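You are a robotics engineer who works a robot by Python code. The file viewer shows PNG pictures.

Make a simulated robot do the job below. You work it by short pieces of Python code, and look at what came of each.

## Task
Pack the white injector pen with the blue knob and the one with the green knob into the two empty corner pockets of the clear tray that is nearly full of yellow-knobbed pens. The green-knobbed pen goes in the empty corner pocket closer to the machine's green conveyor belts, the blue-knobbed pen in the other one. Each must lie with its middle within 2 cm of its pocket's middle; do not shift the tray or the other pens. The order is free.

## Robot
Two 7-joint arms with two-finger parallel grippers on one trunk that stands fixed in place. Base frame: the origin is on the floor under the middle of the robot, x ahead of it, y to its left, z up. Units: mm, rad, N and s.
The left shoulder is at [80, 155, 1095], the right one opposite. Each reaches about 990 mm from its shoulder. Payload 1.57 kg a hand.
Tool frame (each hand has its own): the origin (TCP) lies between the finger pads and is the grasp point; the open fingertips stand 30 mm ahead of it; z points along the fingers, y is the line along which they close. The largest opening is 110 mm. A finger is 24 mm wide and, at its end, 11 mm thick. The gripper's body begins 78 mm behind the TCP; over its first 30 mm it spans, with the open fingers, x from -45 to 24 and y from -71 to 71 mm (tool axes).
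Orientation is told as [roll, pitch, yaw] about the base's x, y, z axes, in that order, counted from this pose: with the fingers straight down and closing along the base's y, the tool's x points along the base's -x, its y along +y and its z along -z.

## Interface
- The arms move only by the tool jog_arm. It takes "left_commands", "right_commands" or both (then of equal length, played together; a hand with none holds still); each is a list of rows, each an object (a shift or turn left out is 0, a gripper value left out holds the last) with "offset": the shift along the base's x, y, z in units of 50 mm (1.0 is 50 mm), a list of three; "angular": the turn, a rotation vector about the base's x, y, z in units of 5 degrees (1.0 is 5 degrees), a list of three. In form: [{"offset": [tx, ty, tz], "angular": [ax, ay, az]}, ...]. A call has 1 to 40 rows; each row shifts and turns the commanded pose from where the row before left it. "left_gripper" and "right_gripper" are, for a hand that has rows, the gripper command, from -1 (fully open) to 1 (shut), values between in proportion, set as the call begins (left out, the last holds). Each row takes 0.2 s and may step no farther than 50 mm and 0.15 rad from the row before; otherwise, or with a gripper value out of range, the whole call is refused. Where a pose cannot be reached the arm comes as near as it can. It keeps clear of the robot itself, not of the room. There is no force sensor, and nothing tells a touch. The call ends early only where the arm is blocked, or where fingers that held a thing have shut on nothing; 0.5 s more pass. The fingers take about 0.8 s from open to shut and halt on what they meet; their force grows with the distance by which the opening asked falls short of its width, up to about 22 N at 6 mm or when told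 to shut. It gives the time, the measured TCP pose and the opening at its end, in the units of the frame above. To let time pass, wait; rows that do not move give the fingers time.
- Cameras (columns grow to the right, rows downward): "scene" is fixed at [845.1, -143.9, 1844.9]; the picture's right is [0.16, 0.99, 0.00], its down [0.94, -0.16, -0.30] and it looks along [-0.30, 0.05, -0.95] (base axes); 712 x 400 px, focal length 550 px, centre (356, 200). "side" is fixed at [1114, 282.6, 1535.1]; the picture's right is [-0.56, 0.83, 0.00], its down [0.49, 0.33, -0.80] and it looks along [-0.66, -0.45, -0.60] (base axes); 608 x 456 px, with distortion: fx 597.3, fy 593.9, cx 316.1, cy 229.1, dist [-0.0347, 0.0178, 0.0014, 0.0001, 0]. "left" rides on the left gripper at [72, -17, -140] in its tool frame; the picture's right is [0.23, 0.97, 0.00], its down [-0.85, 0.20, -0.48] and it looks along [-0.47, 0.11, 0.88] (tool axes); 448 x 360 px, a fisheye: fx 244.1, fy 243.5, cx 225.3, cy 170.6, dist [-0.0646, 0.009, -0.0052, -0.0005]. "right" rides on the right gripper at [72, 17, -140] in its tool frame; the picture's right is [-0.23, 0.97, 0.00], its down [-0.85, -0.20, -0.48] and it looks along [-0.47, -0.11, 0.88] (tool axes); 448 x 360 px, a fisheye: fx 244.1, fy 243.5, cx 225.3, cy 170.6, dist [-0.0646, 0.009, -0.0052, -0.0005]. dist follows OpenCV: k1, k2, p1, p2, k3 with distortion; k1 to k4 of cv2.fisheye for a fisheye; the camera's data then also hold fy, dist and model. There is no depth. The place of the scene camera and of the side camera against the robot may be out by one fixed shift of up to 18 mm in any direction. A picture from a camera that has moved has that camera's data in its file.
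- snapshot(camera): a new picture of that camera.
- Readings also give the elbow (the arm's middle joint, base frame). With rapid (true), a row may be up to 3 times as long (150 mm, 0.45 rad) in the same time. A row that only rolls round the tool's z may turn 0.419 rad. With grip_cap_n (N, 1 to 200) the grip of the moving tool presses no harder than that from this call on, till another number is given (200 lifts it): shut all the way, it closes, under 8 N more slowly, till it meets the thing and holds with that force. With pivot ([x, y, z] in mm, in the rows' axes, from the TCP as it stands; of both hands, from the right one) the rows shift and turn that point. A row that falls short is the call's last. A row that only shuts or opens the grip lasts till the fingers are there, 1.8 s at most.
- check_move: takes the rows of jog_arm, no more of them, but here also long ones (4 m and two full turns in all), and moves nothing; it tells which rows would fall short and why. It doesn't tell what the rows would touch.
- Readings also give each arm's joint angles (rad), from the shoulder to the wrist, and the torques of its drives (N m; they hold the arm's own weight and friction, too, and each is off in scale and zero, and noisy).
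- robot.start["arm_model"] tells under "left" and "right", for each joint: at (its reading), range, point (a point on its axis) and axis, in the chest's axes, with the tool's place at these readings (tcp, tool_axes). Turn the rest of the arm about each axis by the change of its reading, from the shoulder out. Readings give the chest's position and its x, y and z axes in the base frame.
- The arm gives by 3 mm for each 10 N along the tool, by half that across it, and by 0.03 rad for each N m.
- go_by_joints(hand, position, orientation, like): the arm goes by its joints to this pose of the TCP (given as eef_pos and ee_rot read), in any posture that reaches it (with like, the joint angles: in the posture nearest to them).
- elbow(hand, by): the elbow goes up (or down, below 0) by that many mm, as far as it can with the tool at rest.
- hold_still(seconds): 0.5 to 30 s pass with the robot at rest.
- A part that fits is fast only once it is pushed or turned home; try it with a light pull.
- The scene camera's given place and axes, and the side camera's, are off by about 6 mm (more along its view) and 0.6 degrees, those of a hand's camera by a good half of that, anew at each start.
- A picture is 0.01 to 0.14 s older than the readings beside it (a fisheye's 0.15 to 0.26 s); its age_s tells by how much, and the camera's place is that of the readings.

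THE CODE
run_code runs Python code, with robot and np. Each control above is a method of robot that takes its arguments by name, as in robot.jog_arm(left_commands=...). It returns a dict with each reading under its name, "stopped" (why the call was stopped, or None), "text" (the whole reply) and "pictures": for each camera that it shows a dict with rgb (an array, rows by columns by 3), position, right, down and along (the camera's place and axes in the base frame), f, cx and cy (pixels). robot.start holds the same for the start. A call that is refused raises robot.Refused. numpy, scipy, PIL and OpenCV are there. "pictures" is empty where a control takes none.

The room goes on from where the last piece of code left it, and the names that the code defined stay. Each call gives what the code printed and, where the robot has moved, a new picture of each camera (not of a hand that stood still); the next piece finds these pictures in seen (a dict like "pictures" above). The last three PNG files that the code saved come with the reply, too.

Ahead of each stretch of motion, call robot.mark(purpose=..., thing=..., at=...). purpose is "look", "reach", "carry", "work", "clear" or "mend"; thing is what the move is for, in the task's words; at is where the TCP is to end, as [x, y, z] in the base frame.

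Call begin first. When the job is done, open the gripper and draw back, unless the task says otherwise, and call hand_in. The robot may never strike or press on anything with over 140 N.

Request:
begin()

```text
The code runs in /workdir/runs/start0.
time: 0.0
left_eef_pos: [500.3, 114.1, 1168.8]
left_ee_rot: [-0.001, 0.001, 0.001]
left_gripper_width: 109.8
left_joint angles: [-0.201, 0.12, 0.017, 1.782, -0.166, 1.276, 0.269]
left_joint torques: [-2.07, -12.68, 1.6, -8.15, 0.18, 0.04, 0.17]
left_elbow: [163.9, 198.1, 1479.2]
right_eef_pos: [447.2, -250.9, 1204.3]
right_ee_rot: [0.001, 0.001, 0.002]
right_gripper_width: 110.2
right_joint angles: [0.065, -0.054, -0.038, 1.822, -0.164, 1.358, -0.07]
right_joint torques: [-1.58, -9.01, 2.45, -7.25, 0.15, -0.14, 0.04]
right_elbow: [97.5, -222.5, 1480.2]
chest position: [83.7, -0.5, 1095.0]
chest axes: [[1.0, 0.0002, -0.0024], [-0.0002, 1.0, 0.0002], [0.0024, -0.0002, 1.0]]
at 0 s; pictures: scene, right, left, side
```

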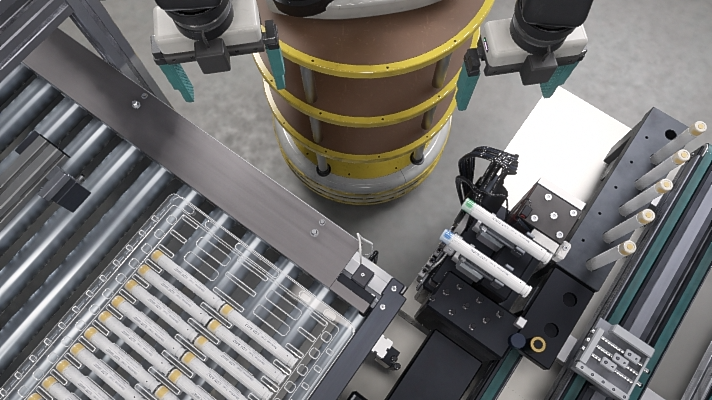

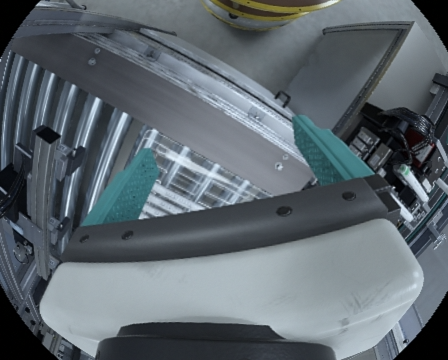

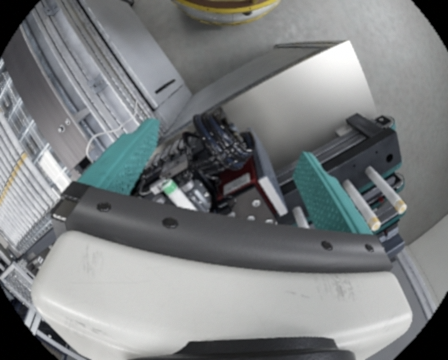

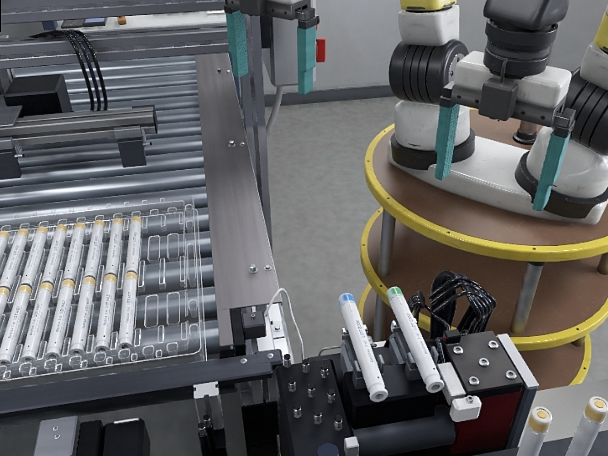

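```python
from PIL import Image
import cv2, json
S=robot.start
print(S.keys())
print({k:(v if k!='rgb' else v.shape) for k,v in S['pictures']['side'].items()})
print({k:(v if k!='rgb' else v.shape) for k,v in S['pictures']['left'].items()})
print({k:(v if k!='rgb' else v.shape) for k,v in S['pictures']['scene'].items()})
print(S['arm_model'])
def crop(p,box,s,name):
    im=Image.fromarray(p['rgb']).crop(box)
    im=im.resize((int(im.width*s),int(im.height*s)),Image.BICUBIC); im.save(name)
P0=S['pictures']
crop(P0['scene'],(0,150,400,400),3.5,'a.png')
crop(P0['scene'],(400,130,620,350),5,'b.png')
crop(P0['side'],(0,180,300,420),4.5,'c.png')
```

```text
dict_keys(['stopped', 'text', 'time', 'left_eef_pos', 'left_ee_rot', 'left_gripper_width', 'left_joint angles', 'left_joint torques', 'left_elbow', 'right_eef_pos', 'right_ee_rot', 'right_gripper_width', 'right_joint angles', 'right_joint torques', 'right_elbow', 'chest position', 'chest axes', 'pictures', 'arm_model'])
{'position': array([1114. ,  282.6, 1535.1]), 'right': array([-0.5615,  0.8275,  0.    ]), 'down': array([ 0.4928,  0.3344, -0.8033]), 'along': array([-0.6647, -0.4511, -0.5956]), 'f': 597.3, 'cx': 316.1, 'cy': 229.1, 'fy': 593.9, 'dist': array([-0.0347,  0.0178,  0.0014,  0.0001,  0.    ]), 'model': 'radial', 'age_s': 0.138, 'rgb': (456, 608, 3)}
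{'position': array([ 429. ,   94.6, 1307.8]), 'right': array([-2.283e-01,  9.736e-01, -8.000e-04]), 'down': array([0.8557, 0.201 , 0.477 ]), 'along': array([ 0.4646,  0.1082, -0.8789]), 'f': 244.1, 'cx': 225.3, 'cy': 170.6, 'fy': 243.5, 'dist': array([-0.0646,  0.009 , -0.0052, -0.0005]), 'model': 'fisheye', 'age_s': 0.165, 'rgb': (360, 448, 3)}
{'position': array([ 845.1, -143.9, 1844.9]), 'right': array([0.1649, 0.9863, 0.    ]), 'down': array([ 0.9399, -0.1571, -0.3032]), 'along': array([-0.299 ,  0.05  , -0.9529]), 'f': 549.5, 'cx': 356.0, 'cy': 200.0, 'age_s': 0.108, 'rgb': (400, 712, 3)}
{'left': {'at': [-0.20089, 0.12078, 0.01676, 1.78181, -0.16563, 1.27653, 0.26878], 'range': [[-2.25147, 2.25147], [-1.46608, 2.05949], [-2.56563, 2.56563], [0.03491, 2.56563], [-2.86234, 2.86234], [-2.00713, 2.00713], [-3.00197, 3.00197]], 'point': [[-2.3, 131.3, -147.8], [-2.7, 155.3, 0.3], [10.9, 171.1, 116.1], [80.0, 199.2, 383.1], [195.0, 174.1, 387.6], [413.5, 114.1, 319.8], [413.8, 114.0, 249.8]], 'axis': [[-0.0024, 0.1596, 0.9872], [0.1999, 0.9673, -0.1559], [-0.1156, -0.1347, -0.9841], [0.2162, 0.9636, -0.1573], [-0.9238, 0.254, 0.2866], [0.2653, 0.9642, 0.0007], [-0.0038, 0.0003, 1.0]], 'slides': [False, False, False, False, False, False, False], 'tcp': [414.4, 114.0, 76.8], 'tool_axes': [[-1.0, -0.0002, -0.0038], [-0.0002, 1.0, -0.0003], [0.0038, -0.0003, -1.0]]}, 'right': {'at': [0.06458, -0.05376, -0.0384, 1.8216, -0.16476, 1.35856, -0.06981], 'range': [[-2.25147, 2.25147], [-1.46608, 2.05949], [-2.56563, 2.56563], [0.03491, 2.56563], [-2.86234, 2.86234], [-2.00713, 2.00713], [-3.00197, 3.00197]], 'point': [[-2.3, -130.9, -147.7], [-2.7, -154.7, 0.4], [-9.3, -173.0, 116.4], [13.6, -219.9, 388.7], [129.7, -234.3, 402.8], [360.5, -250.4, 353.9], [360.8, -250.4, 283.9]], 'axis':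 [[0.0024, 0.1591, -0.9873], [0.0642, 0.9852, 0.1589], [-0.056, -0.1554, 0.9863], [0.1024, 0.9817, 0.1605], [0.976, -0.068, -0.2069], [0.0695, 0.9976, 0.0], [0.0038, -0.0002, -1.0]], 'slides': [False, False, False, False, False, False, False], 'tcp': [361.4, -250.5, 110.9], 'tool_axes': [[-1.0, -0.0003, -0.0038], [-0.0003, 1.0, -0.0002], [0.0038, -0.0002, -1.0]]}}
at 0 s; pictures: a.png, b.png, c.png
```

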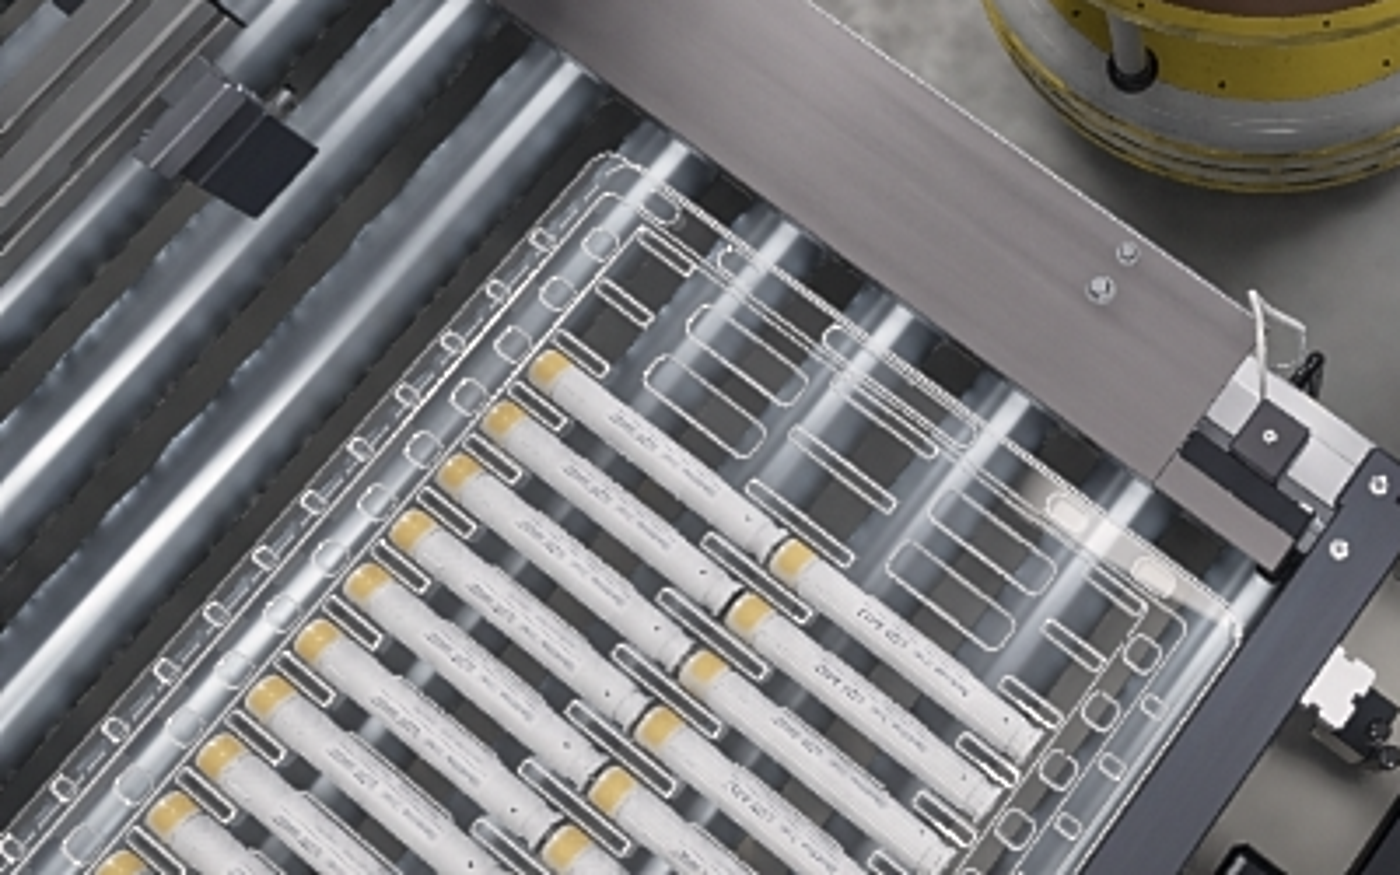

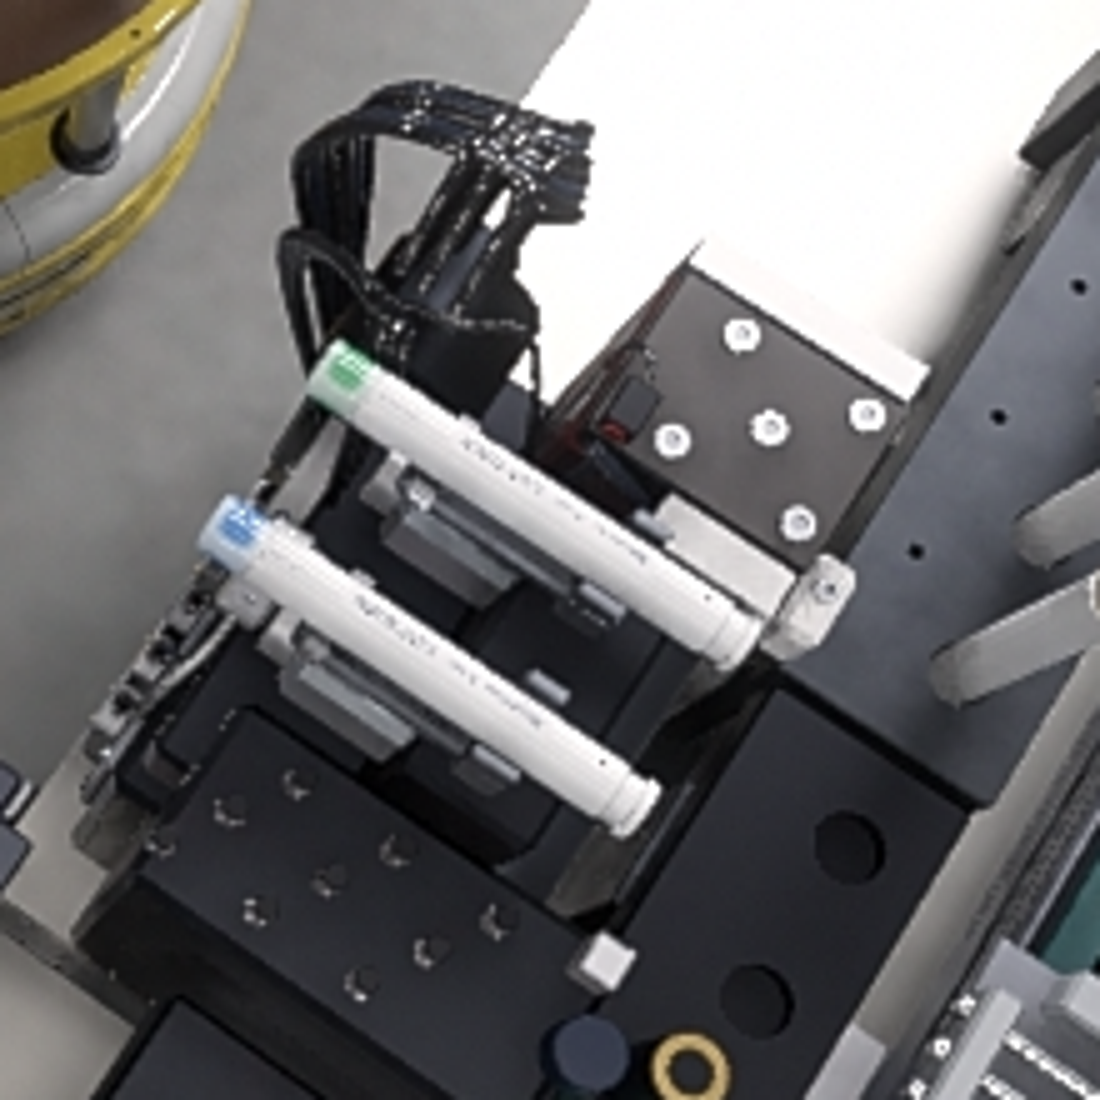

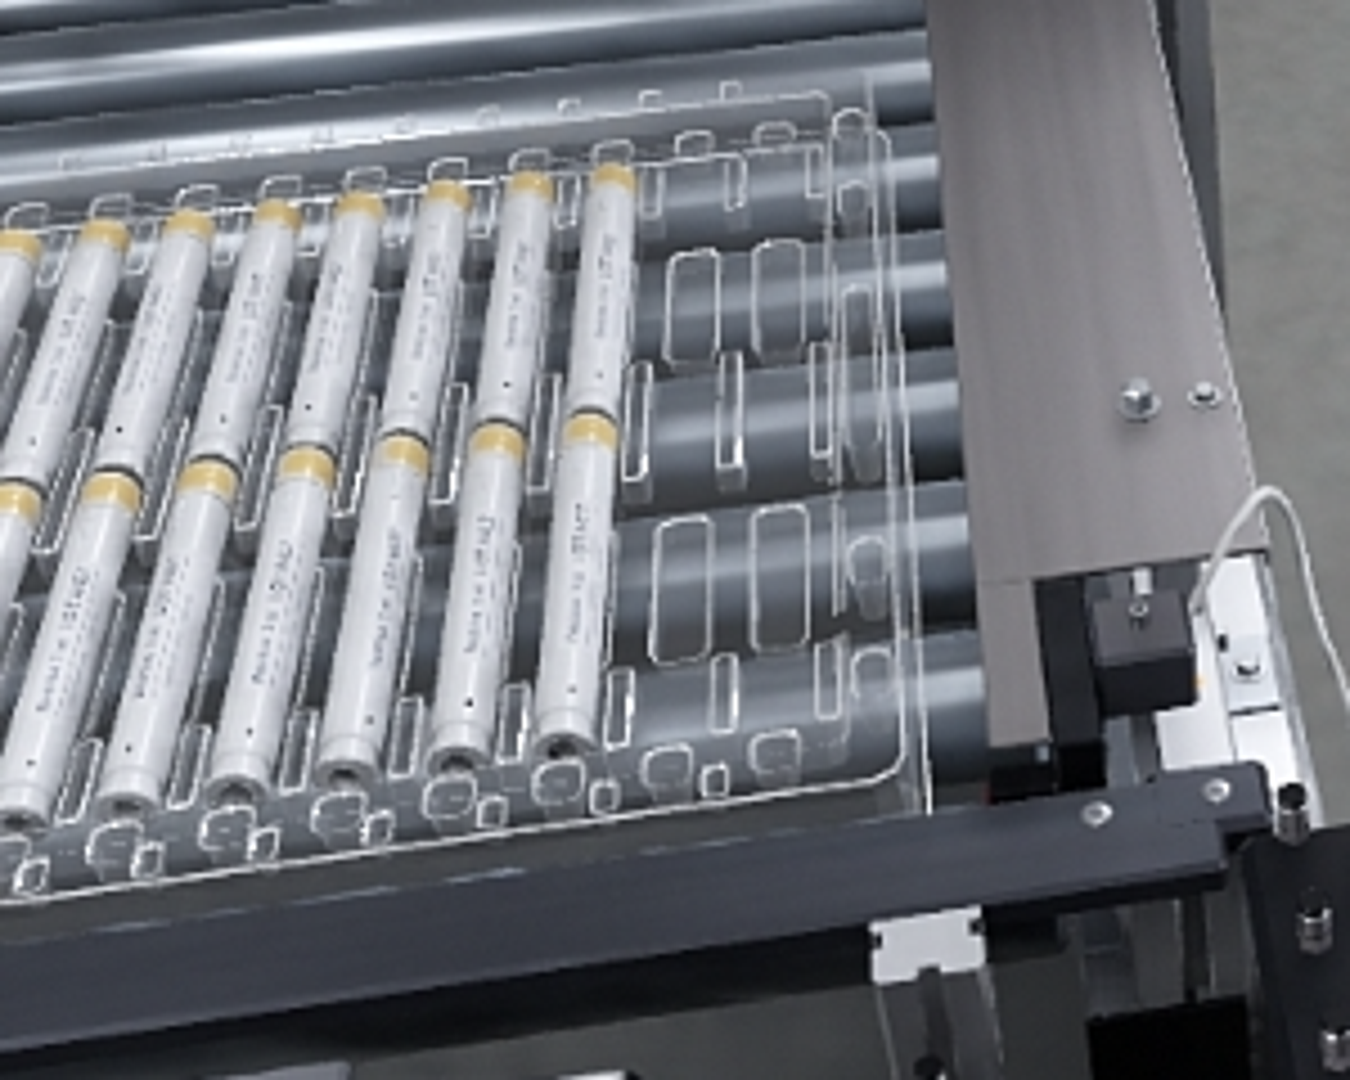

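```python
crop(P0['side'],(300,250,540,450),5.5,'a.png')
crop(P0['left'],(0,0,448,360),3,'b.png')
crop(P0['right'],(0,0,448,360),3,'c.png')
def Kmat(p): return np.array([[p['f'],0,p['cx']],[0,p.get('fy',p['f']),p['cy']],[0,0,1.]])
def Rcam(p): return np.array([p['right'],p['down'],p['along']])
def ray(p,uv):
    uv=np.array(uv,float).reshape(1,1,2)
    m=p.get('model')
    if m=='fisheye': xy=cv2.fisheye.undistortPoints(uv,Kmat(p),np.array(p['dist']))[0,0]
    elif m=='radial': xy=cv2.undistortPoints(uv,Kmat(p),np.array(p['dist']))[0,0]
    else: xy=(uv[0,0]-[p['cx'],p['cy']])/p['f']
    d=Rcam(p).T@np.array([xy[0],xy[1],1.]); return np.array(p['position'],float),d/np.linalg.norm(d)
def proj(p,X):
    X=np.array(X,float).reshape(-1,3)
    c=(X-np.array(p['position']))@Rcam(p).T
    m=p.get('model')
    if m=='fisheye': uv=cv2.fisheye.projectPoints(c.reshape(-1,1,3),np.zeros(3),np.zeros(3),Kmat(p),np.array(p['dist']))[0][:,0]
    elif m=='radial': uv=cv2.projectPoints(c,np.zeros(3),np.zeros(3),Kmat(p),np.array(p['dist']))[0][:,0]
    else: uv=c[:,:2]/c[:,2:]*p['f']+[p['cx'],p['cy']]
    return uv
def tri(*obs):
    A=np.zeros((3,3));b=np.zeros(3);rs=[]
    for p,uv in obs:
        o,d=ray(p,uv);M=np.eye(3)-np.outer(d,d);A+=M;b+=M@o;rs.append((o,M))
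    X=np.linalg.solve(A,b)
    return X.round(1),[round(float(np.linalg.norm(M@(X-o))),1) for o,M in rs]
def atz(p,uv,z):
    o,d=ray(p,uv);return o+d*(z-o[2])/d[2]
def un(box,s,xy): return (box[0]+(xy[0]+.5)/s-.5, box[1]+(xy[1]+.5)/s-.5)
```

```text
at 0 s; pictures: a.png, b.png, c.png
```

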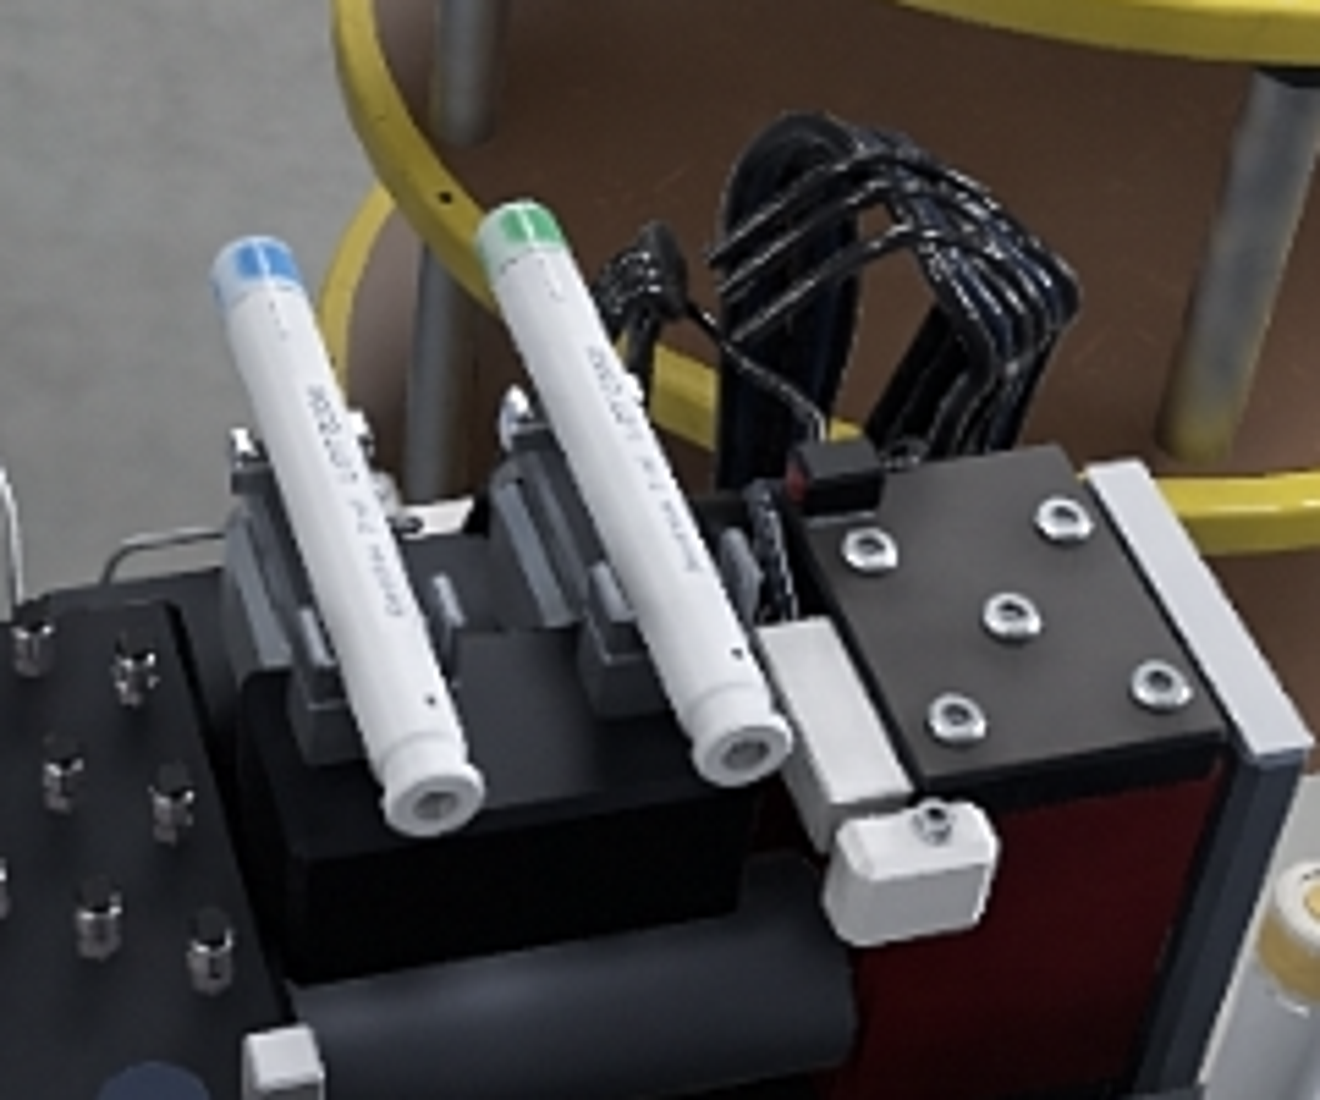

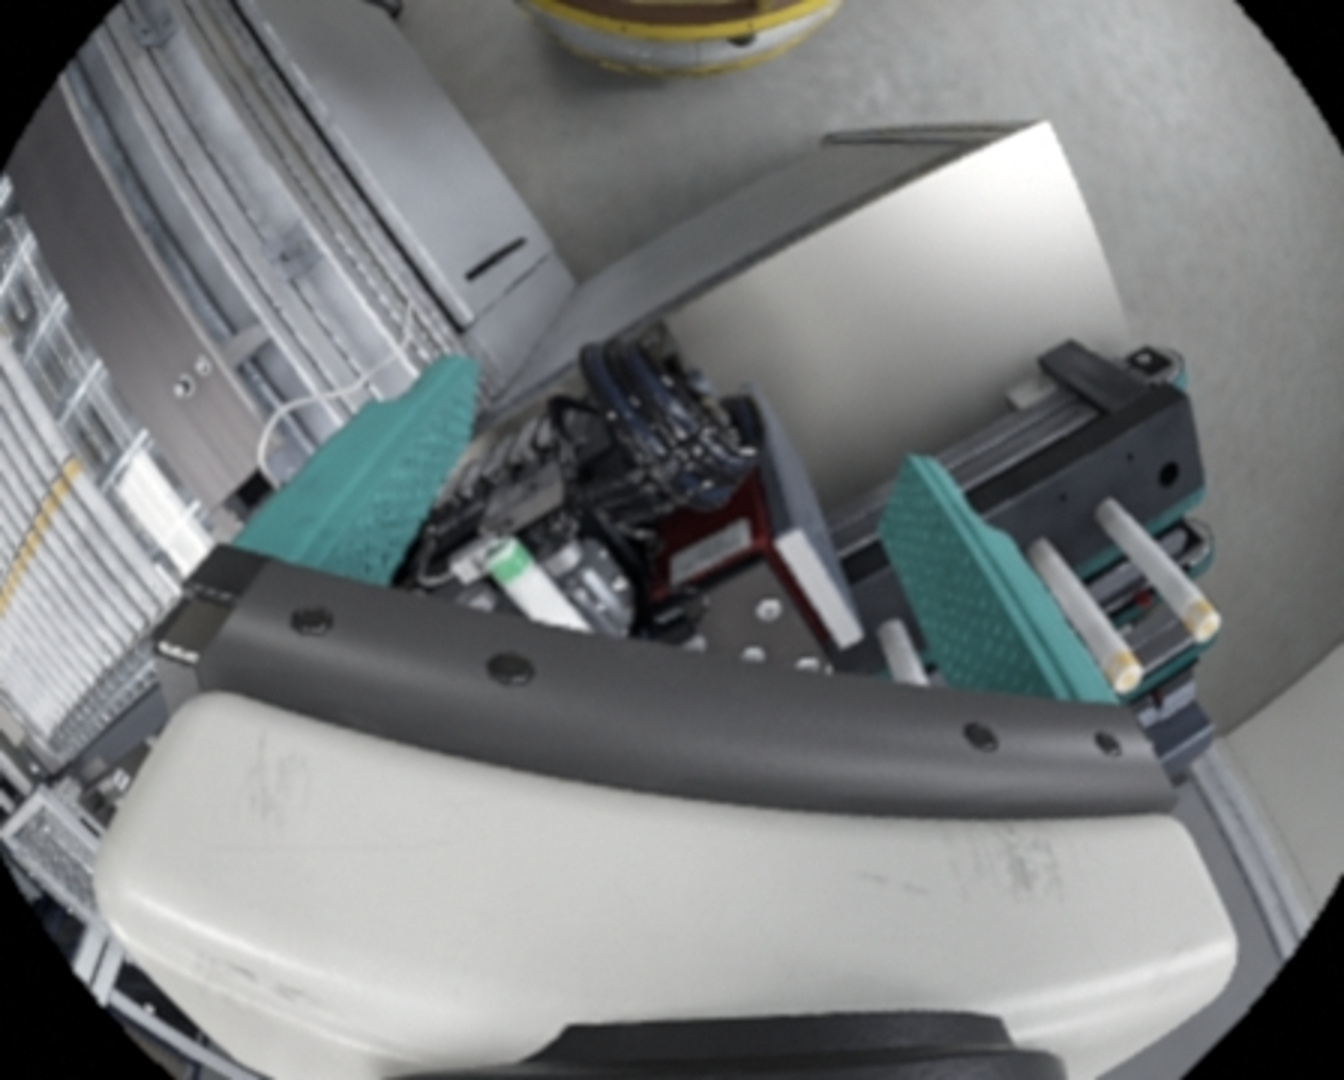

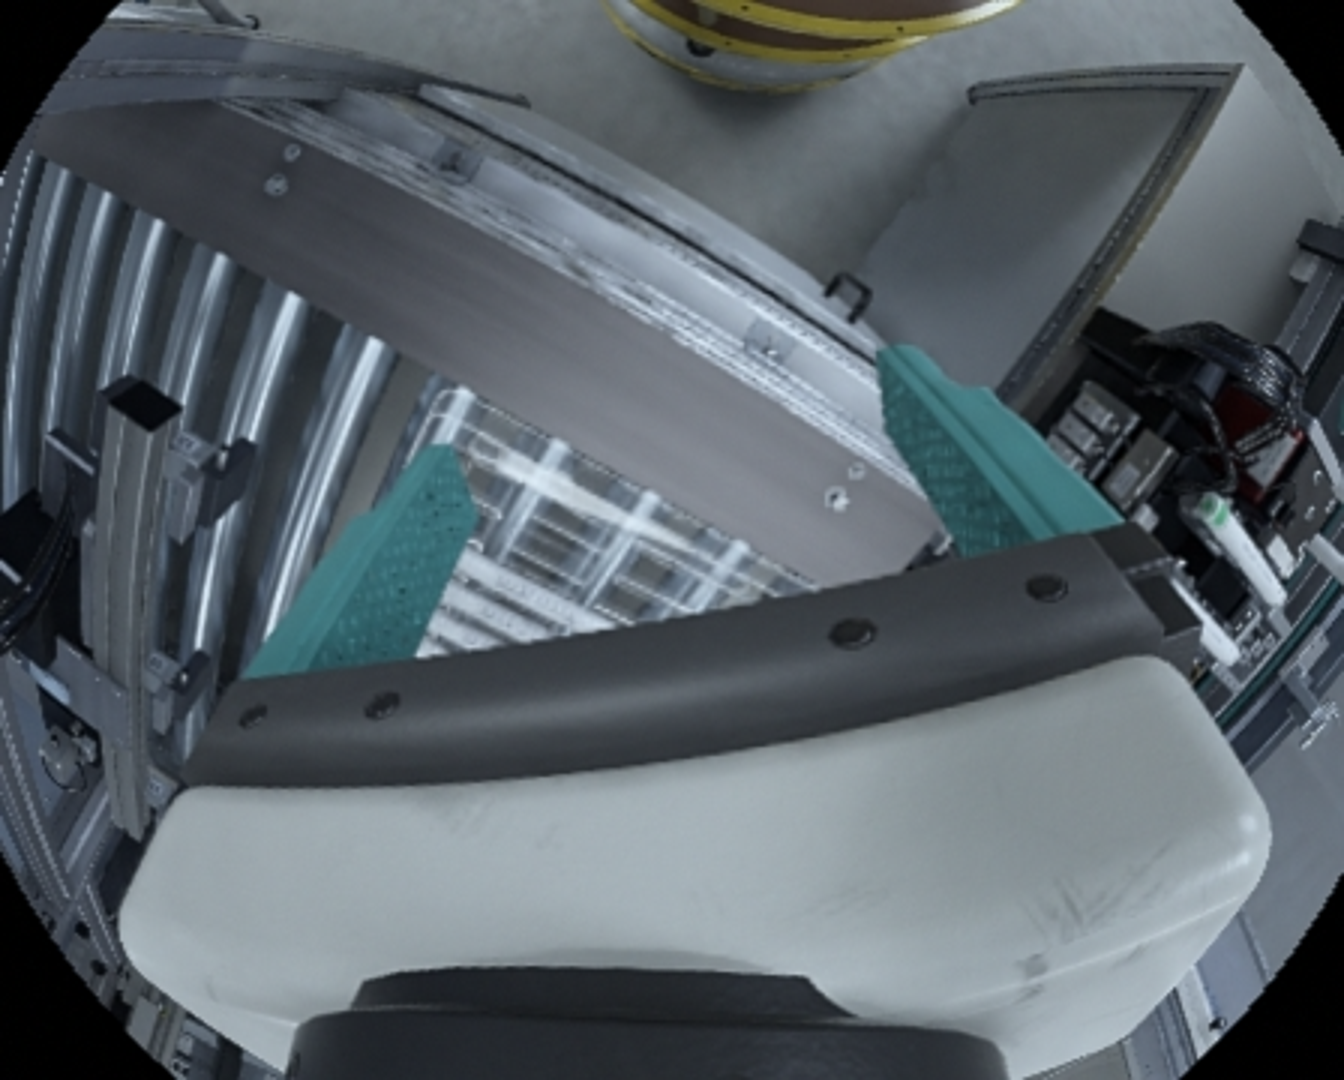

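```python
from PIL import ImageDraw
from scipy.spatial.transform import Rotation as Rot
R0=np.diag([-1.,1,-1])
def Rtool(rpy): return Rot.from_euler('xyz',rpy).as_matrix()@R0
def tiles(items,name,r=16,s=10,cols=4):
    n=len(items);rows=(n+cols-1)//cols;W=2*r*s
    out=Image.new('RGB',(cols*W,rows*W))
    for i,(p,uv,lab) in enumerate(items):
        u0,v0=int(round(uv[0]))-r,int(round(uv[1]))-r
        im=Image.fromarray(p['rgb']).crop((u0,v0,u0+2*r,v0+2*r)).resize((W,W),Image.BICUBIC)
        d=ImageDraw.Draw(im);x=(uv[0]-u0+.5)*s;y=(uv[1]-v0+.5)*s
        for a,b in((4,14),(-14,-4)):
            d.line([x+a,y,x+b,y],fill='red');d.line([x,y+a,x,y+b],fill='red')
        d.text((3,3),f"{lab} {uv[0]:.1f},{uv[1]:.1f}",fill='yellow'); d.rectangle([0,0,W-1,W-1],outline='black')
        out.paste(im,((i%cols)*W,(i//cols)*W))
    out.save(name)
items=[]
for cam in ['scene','side']:
    for h in ['left','right']:
        Rt=Rtool(S[h+'_ee_rot']);t=np.array(S[h+'_eef_pos'])
        for sg in (-1,1):
            X=t+Rt@np.array([0,sg*(55+5.5),30]);items.append((P0[cam],proj(P0[cam],X)[0],f'{cam} {h} {sg}'))
for h in ['left','right']:
        Rt=Rtool(S[h+'_ee_rot']);t=np.array(S[h+'_eef_pos'])
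        for sg in (-1,1):
            X=t+Rt@np.array([0,sg*(55+5.5),30]);items.append((P0[h],proj(P0[h],X)[0],f'{h} {sg}'))
tiles(items,'a.png',r=20,s=8)
sb=(400,130);sd=(300,250)
obs={
's1':{'scene':un((0,150),3.5,(1127,251)),'side':un((0,180),4.5,(1204,393)),'right':un((0,0),3,(855,470)),'left':un((0,0),3,(203,368))},
's2':{'scene':un((0,150),3.5,(1101,289)),'side':un((0,180),4.5,(1138,398)),'right':un((0,0),3,(836,497)),'left':un((0,0),3,(184,386))},
's3':{'scene':(144,96),'side':(242,144),'right':un((0,0),3,(292,152))},
's4':{'scene':(135,104),'side':(231,144),'right':un((0,0),3,(276,185))},
'b1':{'scene':un(sb,5,(742,333)),'side':un(sd,5.5,(1063,519)),'left':un((0,0),3,(768,609))},
'b2':{'scene':un(sb,5,(672,440)),'side':un(sd,5.5,(869,549))},
'b3':{'scene':un(sb,5,(770,427)),'side':un(sd,5.5,(1012,615))},
'b4':{'scene':un(sb,5,(867,414)),'side':un(sd,5.5,(1161,684))},
'b5':{'scene':un(sb,5,(798,522)),'side':un(sd,5.5,(956,716))},
'b6':{'scene':un(sb,5,(826,587)),'side':un(sd,5.5,(932,813))},
'gd':{'scene':un(sb,5,(708,597)),'side':un(sd,5.5,(737,652))},
'bd':{'scene':un(sb,5,(603,762)),'side':un(sd,5.5,(431,699))},
'r1':{'scene':un((0,150),3.5,(1379,484)),'side':un((0,180),4.5,(1216,790))},
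'r2':{'scene':un((0,150),3.5,(1339,549)),'side':un((0,180),4.5,(1097,813))},
'r3':{'scene':un((0,150),3.5,(1270,436)),'side':un((0,180),4.5,(1139,610))},
'pd1':{'scene':un((0,150),3.5,(747,518)),'side':un((0,180),4.5,(599,375))},
'pd2':{'scene':un((0,150),3.5,(703,572)),'side':un((0,180),4.5,(508,384))},
'pd3':{'scene':un((0,150),3.5,(657,628)),'side':un((0,180),4.5,(415,396))},
'pd5':{'scene':un((0,150),3.5,(566,745)),'side':un((0,180),4.5,(224,420))},
'pd6':{'scene':un((0,150),3.5,(514,810)),'side':un((0,180),4.5,(120,429))},
'qd1':{'scene':un((0,150),3.5,(1006,720)),'side':un((0,180),4.5,(571,689))},
}
it=[(P0[c],uv,f'{k} {c}') for k,o in obs.items() for c,uv in o.items()]
tiles(it[:24],'b.png',r=10,s=11,cols=6)
tiles(it[24:],'c.png',r=10,s=10,cols=7)
for k,o in obs.items(): print(k,tri(*[(P0[c],uv) for c,uv in o.items()]))
```

```text
s1 (array([ 586. , -166.3,  947.2]), [7.7, 4.5, 6.3, 1.4])
s2 (array([ 601.4, -181.7,  948.1]), [9.0, 4.6, 5.5, 1.3])
s3 (array([ 301.8, -448.2,  949.1]), [3.7, 2.9, 3.0])
s4 (array([ 317.1, -464.2,  951.1]), [3.3, 3.0, 2.7])
b1 (array([ 624.7,  189.6, 1028.1]), [9.9, 5.3, 7.9])
b2 (array([ 664.6,  160.7, 1044.6]), [2.0, 2.0])
b3 (array([ 665.8,  190.7, 1045.5]), [1.9, 1.9])
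b4 (array([ 666.8,  220.6, 1046.3]), [2.0, 2.0])
b5 (array([ 695.6,  191.1, 1045.9]), [2.3, 2.3])
b6 (array([ 715.6,  195.4, 1041.9]), [2.2, 2.2])
gd (array([ 715.3,  153.8, 1058.5]), [2.5, 2.5])
bd (array([ 756.6,  111.7, 1057.9]), [3.0, 3.0])
r1 (array([720. , -59.5, 947.3]), [2.5, 2.5])
r2 (array([745.9, -82.9, 946.6]), [3.1, 3.1])
r3 (array([ 693.7, -106.9,  971.4]), [2.4, 2.4])
pd1 (array([ 686.9, -353.2,  942.2]), [1.7, 1.7])
pd2 (array([ 708.2, -375.3,  942.6]), [1.8, 1.8])
pd3 (array([ 729.7, -398.4,  941.2]), [2.0, 2.0])
pd5 (array([ 774.5, -442.8,  940.8]), [1.9, 1.9])
pd6 (array([ 798.4, -466.7,  942.2]), [2.2, 2.2])
qd1 (array([ 796.1, -244.8,  945.2]), [2.7, 2.7])
at 0 s; pictures: a.png, b.png, c.png
```

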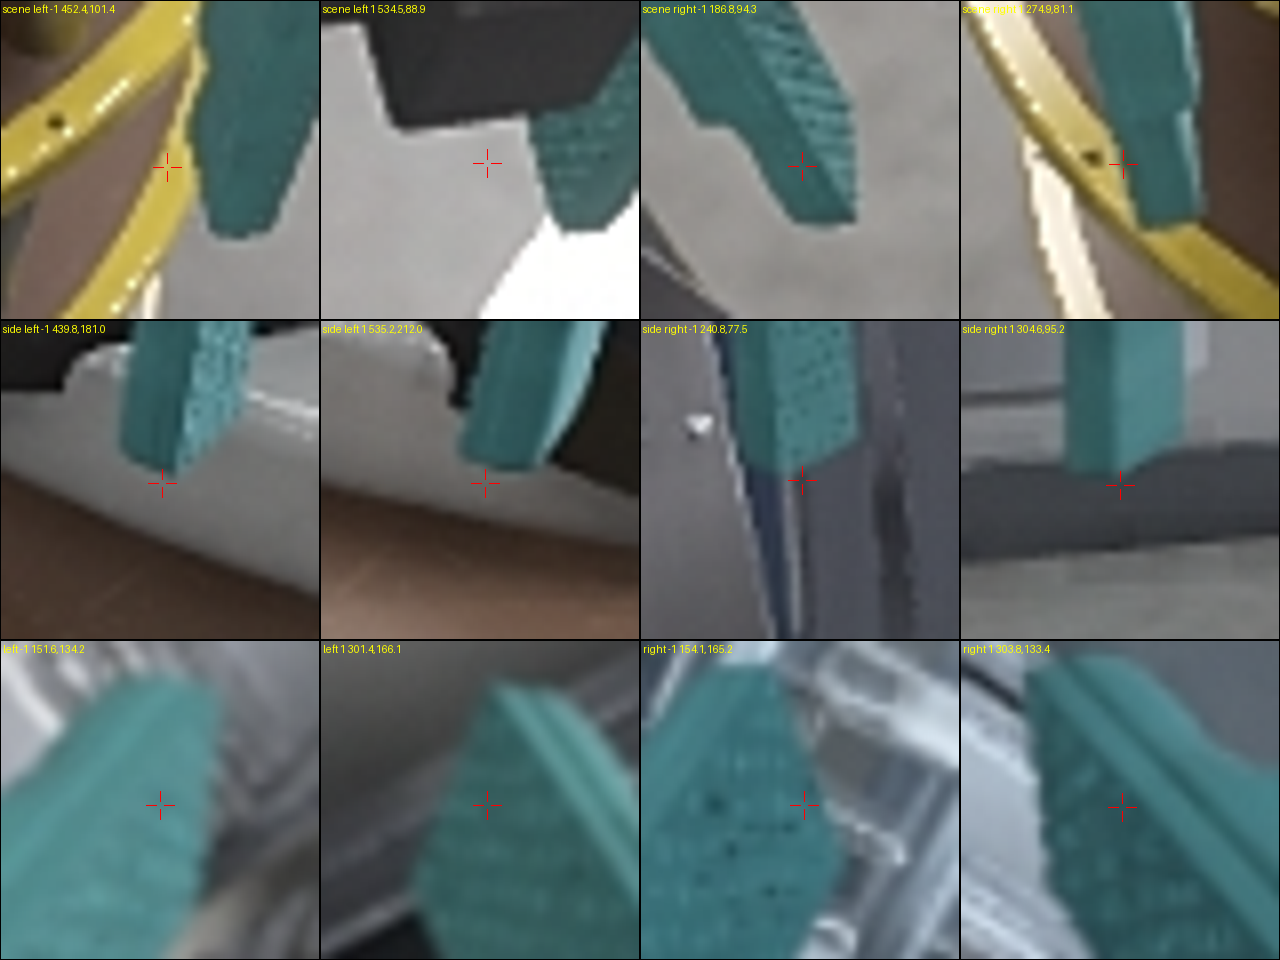

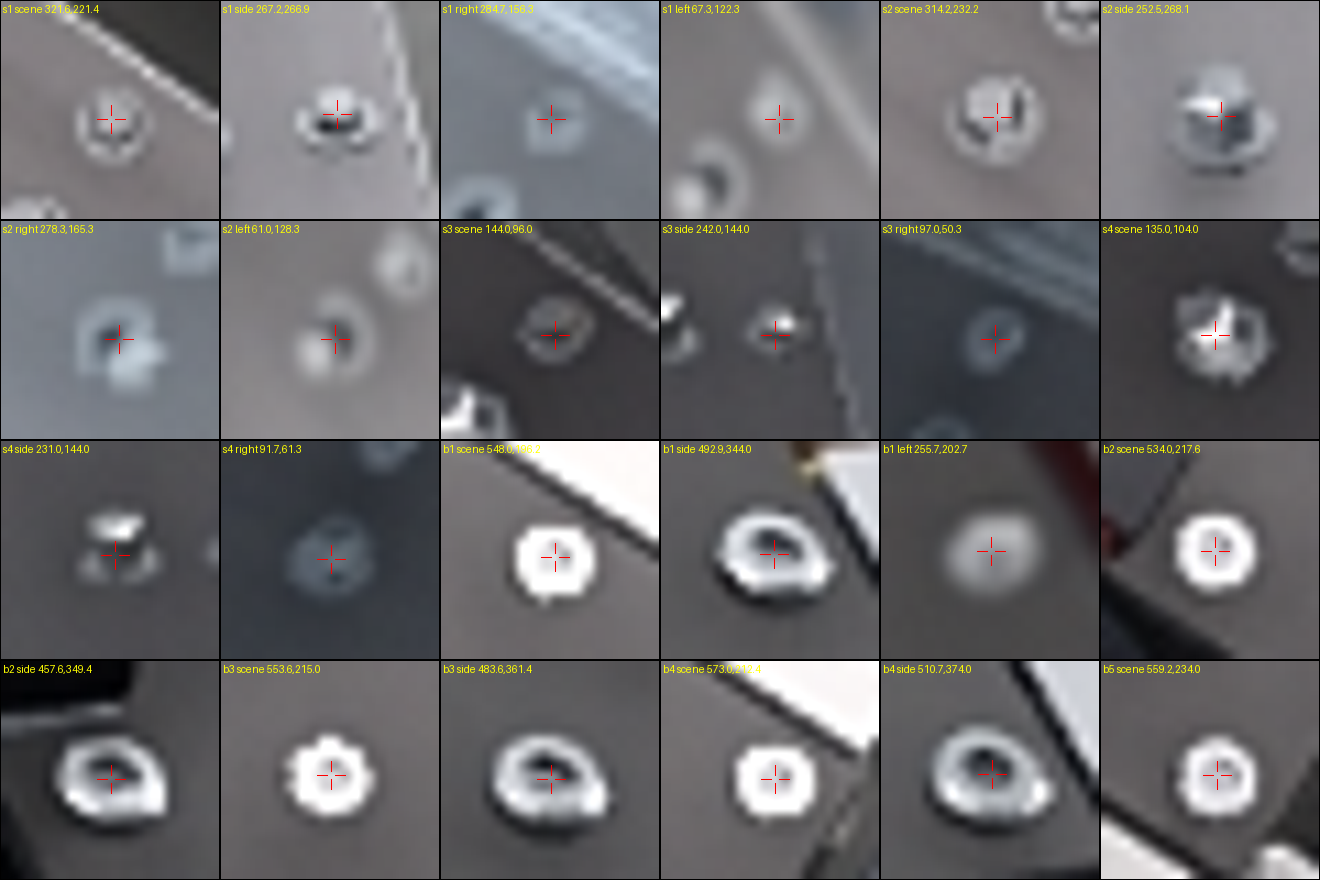

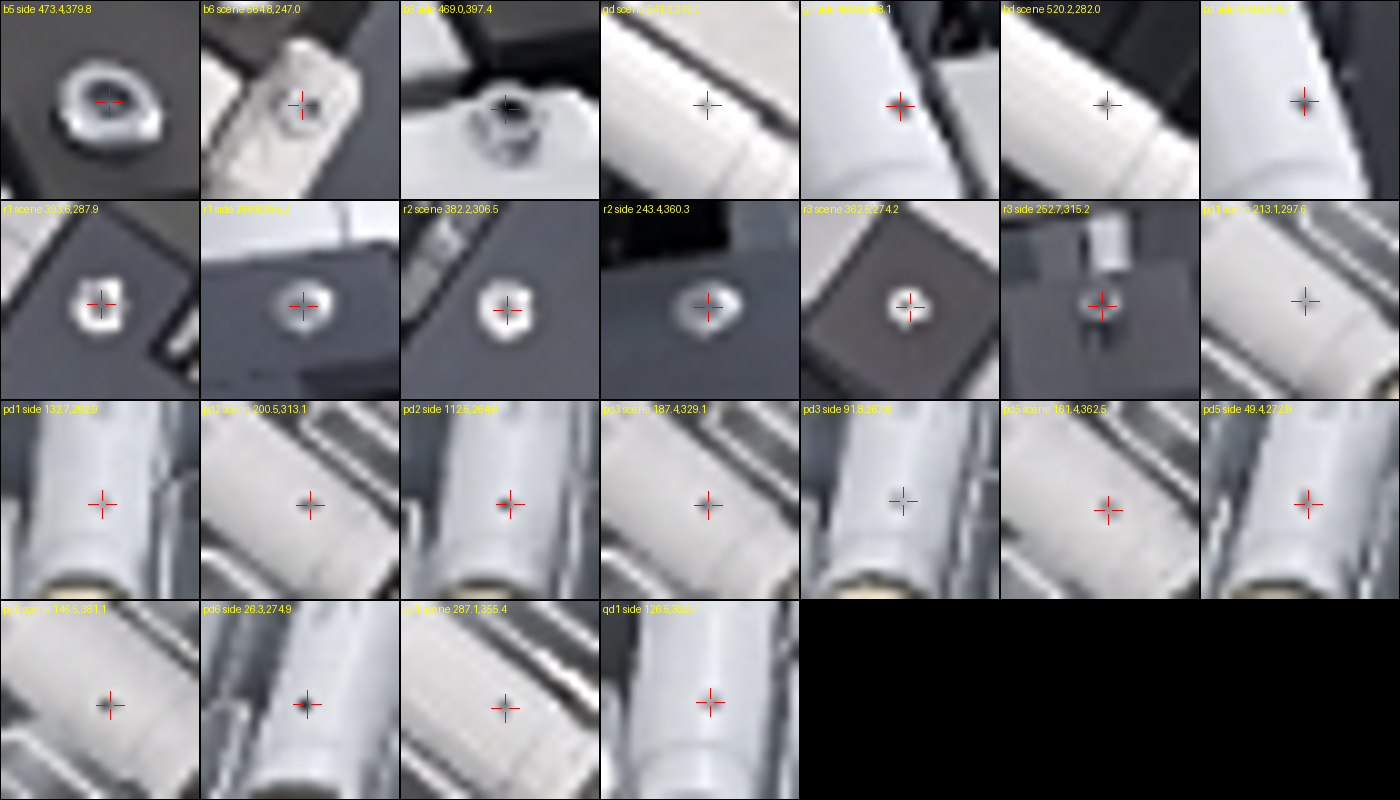

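```python
from scipy.optimize import least_squares
def tl(i,x,y):
    uv=items[i][1];return (int(round(uv[0]))-20+x/8-.5,int(round(uv[1]))-20+y/8-.5)
def toolpt(St,h,p): return np.array(St[h+'_eef_pos'])+Rtool(St[h+'_ee_rot'])@np.array(p,float)
# known points: (camname,pic,uv,state,hand,(sx,y,z),sigma)
KN=[]
def kn(i,x,y,cam,h,p,sg=1.0): KN.append((cam,P0[cam],tl(i,x,y),S,h,p,sg))
kn(0,240,237,'scene','left',(-1,-60.5,30));kn(1,265,232,'scene','left',(-1,60.5,30))
kn(2,187,224,'scene','right',(-1,-60.5,30));kn(3,210,227,'scene','right',(-1,60.5,30))
kn(4,148,147,'side','left',(-1,-60.5,30));kn(5,172,145,'side','left',(-1,60.5,30))
kn(6,125,150,'side','right',(-1,-60.5,30));kn(7,131,151,'side','right',(-1,60.5,30))
kn(6,217,120,'side','right',(1,-55,30));kn(7,222,115,'side','right',(1,66,30))
kn(8,218,50,'left','left',(1,-55,30));kn(8,200,255,'left','left',(-1,-55,30),1.5)
kn(9,170,42,'left','left',(1,55,30));kn(9,95,240,'left','left',(-1,55,30))
kn(10,135,25,'right','right',(1,-55,30));kn(10,205,220,'right','right',(-1,-55,30))
kn(11,65,35,'right','right',(1,55,30));kn(11,85,240,'right','right',(-1,55,30),1.5)
OB={k:[(c,P0[c],uv,0.5 if c in('scene','side') else 0.7) for c,uv in o.items()] for k,o in obs.items()}
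CAMS=['scene','side','left','right']
COR={c:np.zeros(6) for c in CAMS}
def fix(cam,p,c=None):
    c=COR[cam] if c is None else c
    R=Rcam(p);U,_,V=np.linalg.svd(R);R=U@V;q=dict(p)
    q['position']=np.array(p['position'])+R.T@c[:3]
    R2=Rot.from_rotvec(c[3:]).as_matrix()@R
    q['right'],q['down'],q['along']=R2
    return q
SAMEZ=[['s1','s3'],['s2','s4'],['b1','b2','b3','b4','b5'],['r1','r2'],['pd1','pd2','pd3','pd5','pd6','qd1'],['gd','bd']]
def ba(verbose=True):
    keys=list(OB);X0=[tri(*[(fix(c,p),uv) for c,p,uv,s in OB[k]])[0] for k in keys]
    def res(x,pr=False):
        C={c:x[6*i:6*i+6] for i,c in enumerate(CAMS)};sh=x[24:27];hw=x[27];X=x[28:].reshape(-1,3);r=[]
        for c in CAMS:
            if c in('scene','side'):
                d=C[c][:3]-Rcam(P0[c])@sh; r+=list(d/[4,4,7])+list(C[c][3:]/0.007)
            else: r+=list(C[c][:3]/[2.2,2.2,3.5])+list(C[c][3:]/0.004)
        r+=list(sh/9)+[(hw-12)/1.]
        for c,p,uv,St,h,pt,sg in KN:
            e=proj(fix(c,p,C[c]),toolpt(St,h,(pt[0]*hw,pt[1],pt[2])))[0]-uv;r+=list(e/sg)
            if pr: print(c,h,pt,e.round(1))
        for k,Xk in zip(keys,X):
            es=[]
            for c,p,uv,sg in OB[k]:
                e=proj(fix(c,p,C[c]),Xk)[0]-uv;r+=list(e/sg);es.append(round(float(np.linalg.norm(e)),1))
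            if pr: print(k,Xk.round(1),es)
        for g in SAMEZ:
            z=np.array([X[keys.index(k)][2] for k in g]);r+=list((z-z.mean())/0.7)
        return np.array(r)
    x0=np.concatenate([COR[c] for c in CAMS]+[np.zeros(3),[12]]+X0)
    s=least_squares(res,x0,x_scale='jac',loss='soft_l1',f_scale=2)
    for i,c in enumerate(CAMS): COR[c]=s.x[6*i:6*i+6];print(c,COR[c][:3].round(1),np.degrees(COR[c][3:]).round(2))
    print('shift',s.x[24:28].round(1),'cost',s.cost)
    if verbose: res(s.x,True)
    return dict(zip(keys,s.x[28:].reshape(-1,3)))
PT=ba()
```

```text
scene [-6.  -3.9 16.8] [-0.02  0.13  0.32]
side [-5.  10.1  7.3] [-0.31 -0.23 -0.29]
left [-0.1  1.1  2.3] [-0.02  0.04 -0.11]
right [3.2 2.7 1. ] [ 0.11 -0.18  0.14]
shift [ -3.2  -4.6 -11.9  11.2] cost 15.443205978613078
scene left (-1, -60.5, 30) [ 0.9 -0.3]
scene left (-1, 60.5, 30) [ 0.1 -0.1]
scene right (-1, -60.5, 30) [ 0.1 -0. ]
scene right (-1, 60.5, 30) [-0.3 -0.5]
side left (-1, -60.5, 30) [0.5 0.1]
side left (-1, 60.5, 30) [-0.   0.1]
side right (-1, -60.5, 30) [-0.4 -0.4]
side right (-1, 60.5, 30) [-0.4 -0.2]
side right (1, -55, 30) [ 0.1 -0.5]
side right (1, 66, 30) [0. 0.]
left left (1, -55, 30) [0.8 0.1]
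left left (-1, -55, 30) [-0.4  1.7]
left left (1, 55, 30) [-0.6  0. ]
left left (-1, 55, 30) [-0.6 -0.5]
right right (1, -55, 30) [ 0.3 -0.1]
right right (-1, -55, 30) [ 0.8 -0.3]
right right (1, 55, 30) [-0.8 -0. ]
right right (-1, 55, 30) [0.2 1.3]
s1 [ 586.2 -166.5  947.3] [0.4, 0.1, 0.6, 1.1]
s2 [ 602.  -181.5  948.8] [0.3, 0.2, 0.4, 0.1]
s3 [ 303.7 -448.3  947.1] [0.2, 0.1, 0.4]
s4 [ 318.6 -464.4  948.8] [0.2, 0.1, 0.5]
b1 [ 622.7  185.5 1022.9] [0.3, 0.1, 0.8]
b2 [ 652.6  155.7 1023. ] [0.0, 0.0]
b3 [ 653.3  186.3 1023.1] [0.0, 0.0]
b4 [ 654.   216.8 1023. ] [0.1, 0.1]
b5 [ 683.6  186.7 1023.1] [0.1, 0.1]
b6 [ 704.1  191.  1019.1] [0.2, 0.1]
gd [ 704.2  148.6 1037.4] [0.1, 0.1]
bd [ 746.5  105.9 1037.5] [0.1, 0.1]
r1 [711.4 -66.6 930.4] [0.1, 0.1]
r2 [737.5 -89.9 930.4] [0.2, 0.2]
r3 [ 685.2 -114.   955.8] [0.0, 0.0]
pd1 [ 680.5 -358.7  932.2] [0.1, 0.2]
pd2 [ 701.8 -380.8  932.3] [0.0, 0.0]
pd3 [ 723.7 -403.2  932.1] [0.1, 0.2]
pd5 [ 768.6 -447.   932.2] [0.1, 0.2]
pd6 [ 792.3 -471.4  932.5] [0.2, 0.3]
qd1 [ 789.1 -251.3  932.3] [0.1, 0.1]
at 0 s; pictures: none, as the robot has not moved
```

```python
TH=np.radians(45.0)
A=np.array([np.cos(TH),np.sin(TH),0]);B=np.array([-np.sin(TH),np.cos(TH),0]);Z=np.array([0,0,1.])
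def W(a,b,z): return a*A+b*B+z*Z
def AB(X): X=np.array(X);return np.array([X@A,X@B,X[2]])
def ortho(cam,p,ar,br,z,s,grid=10):
    q=fix(cam,p)
    a=np.arange(ar[0],ar[1],1/s);b=np.arange(br[1],br[0],-1/s)
    aa,bb=np.meshgrid(a,b);X=aa[...,None]*A+bb[...,None]*B+z*Z
    uv=proj(q,X.reshape(-1,3)).reshape(len(b),len(a),2).astype(np.float32)
    im=Image.fromarray(cv2.remap(p['rgb'],uv[...,0],uv[...,1],cv2.INTER_CUBIC));d=ImageDraw.Draw(im)
    for ga in range(int(np.ceil(ar[0]/grid))*grid,int(ar[1]),grid):
        if ga%(2*grid)==0:d.text(((ga-ar[0])*s-8,0),str(ga),fill='yellow')
        for gb in range(int(np.ceil(br[0]/grid))*grid,int(br[1]),grid):
            x,y=(ga-ar[0])*s,(br[1]-gb)*s;d.ellipse([x-1,y-1,x+1,y+1],fill='red')
    for gb in range(int(np.ceil(br[0]/grid))*grid,int(br[1]),grid):
        if gb%(2*grid)==0:d.text((0,(br[1]-gb)*s-5),str(gb),fill='yellow')
    return im
def stack(ims,name):
    out=Image.new('RGB',(max(i.width for i in ims),sum(i.height for i in ims)));y=0
    for i in ims: out.paste(i,(0,y));y+=i.height
    out.save(name)
for k in PT: print(k,AB(PT[k]).round(1))
stack([ortho(c,P0[c],(50,460),(-790,-620),924,3.5) for c in('scene','side')],'a.png')
stack([ortho(c,P0[c],(440,660),(-490,-360),1029,5) for c in('scene','side')],'b.png')
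stack([ortho(c,P0[c],(50,460),(-790,-620),924,3.5) for c in('right','left')],'c.png')
```

```text
s1 [ 296.7 -532.2  947.3]
s2 [ 297.3 -554.   948.8]
s3 [-102.2 -531.7  947.1]
s4 [-103.  -553.7  948.8]
b1 [ 571.5 -309.2 1022.9]
b2 [ 571.6 -351.4 1023. ]
b3 [ 593.7 -330.2 1023.1]
b4 [ 615.8 -309.1 1023. ]
b5 [ 615.4 -351.3 1023.1]
b6 [ 632.9 -362.8 1019.1]
gd [ 603.  -392.8 1037.4]
bd [ 602.7 -453.  1037.5]
r1 [ 455.9 -550.1  930.4]
r2 [ 458.  -585.1  930.4]
r3 [ 403.9 -565.1  955.8]
pd1 [ 227.5 -734.9  932.2]
pd2 [ 227.  -765.5  932.3]
pd3 [ 226.6 -796.8  932.1]
pd5 [ 227.4 -859.6  932.2]
pd6 [ 226.9 -893.6  932.5]
qd1 [ 380.3 -735.7  932.3]
at 0 s; pictures: a.png, b.png, c.png
```

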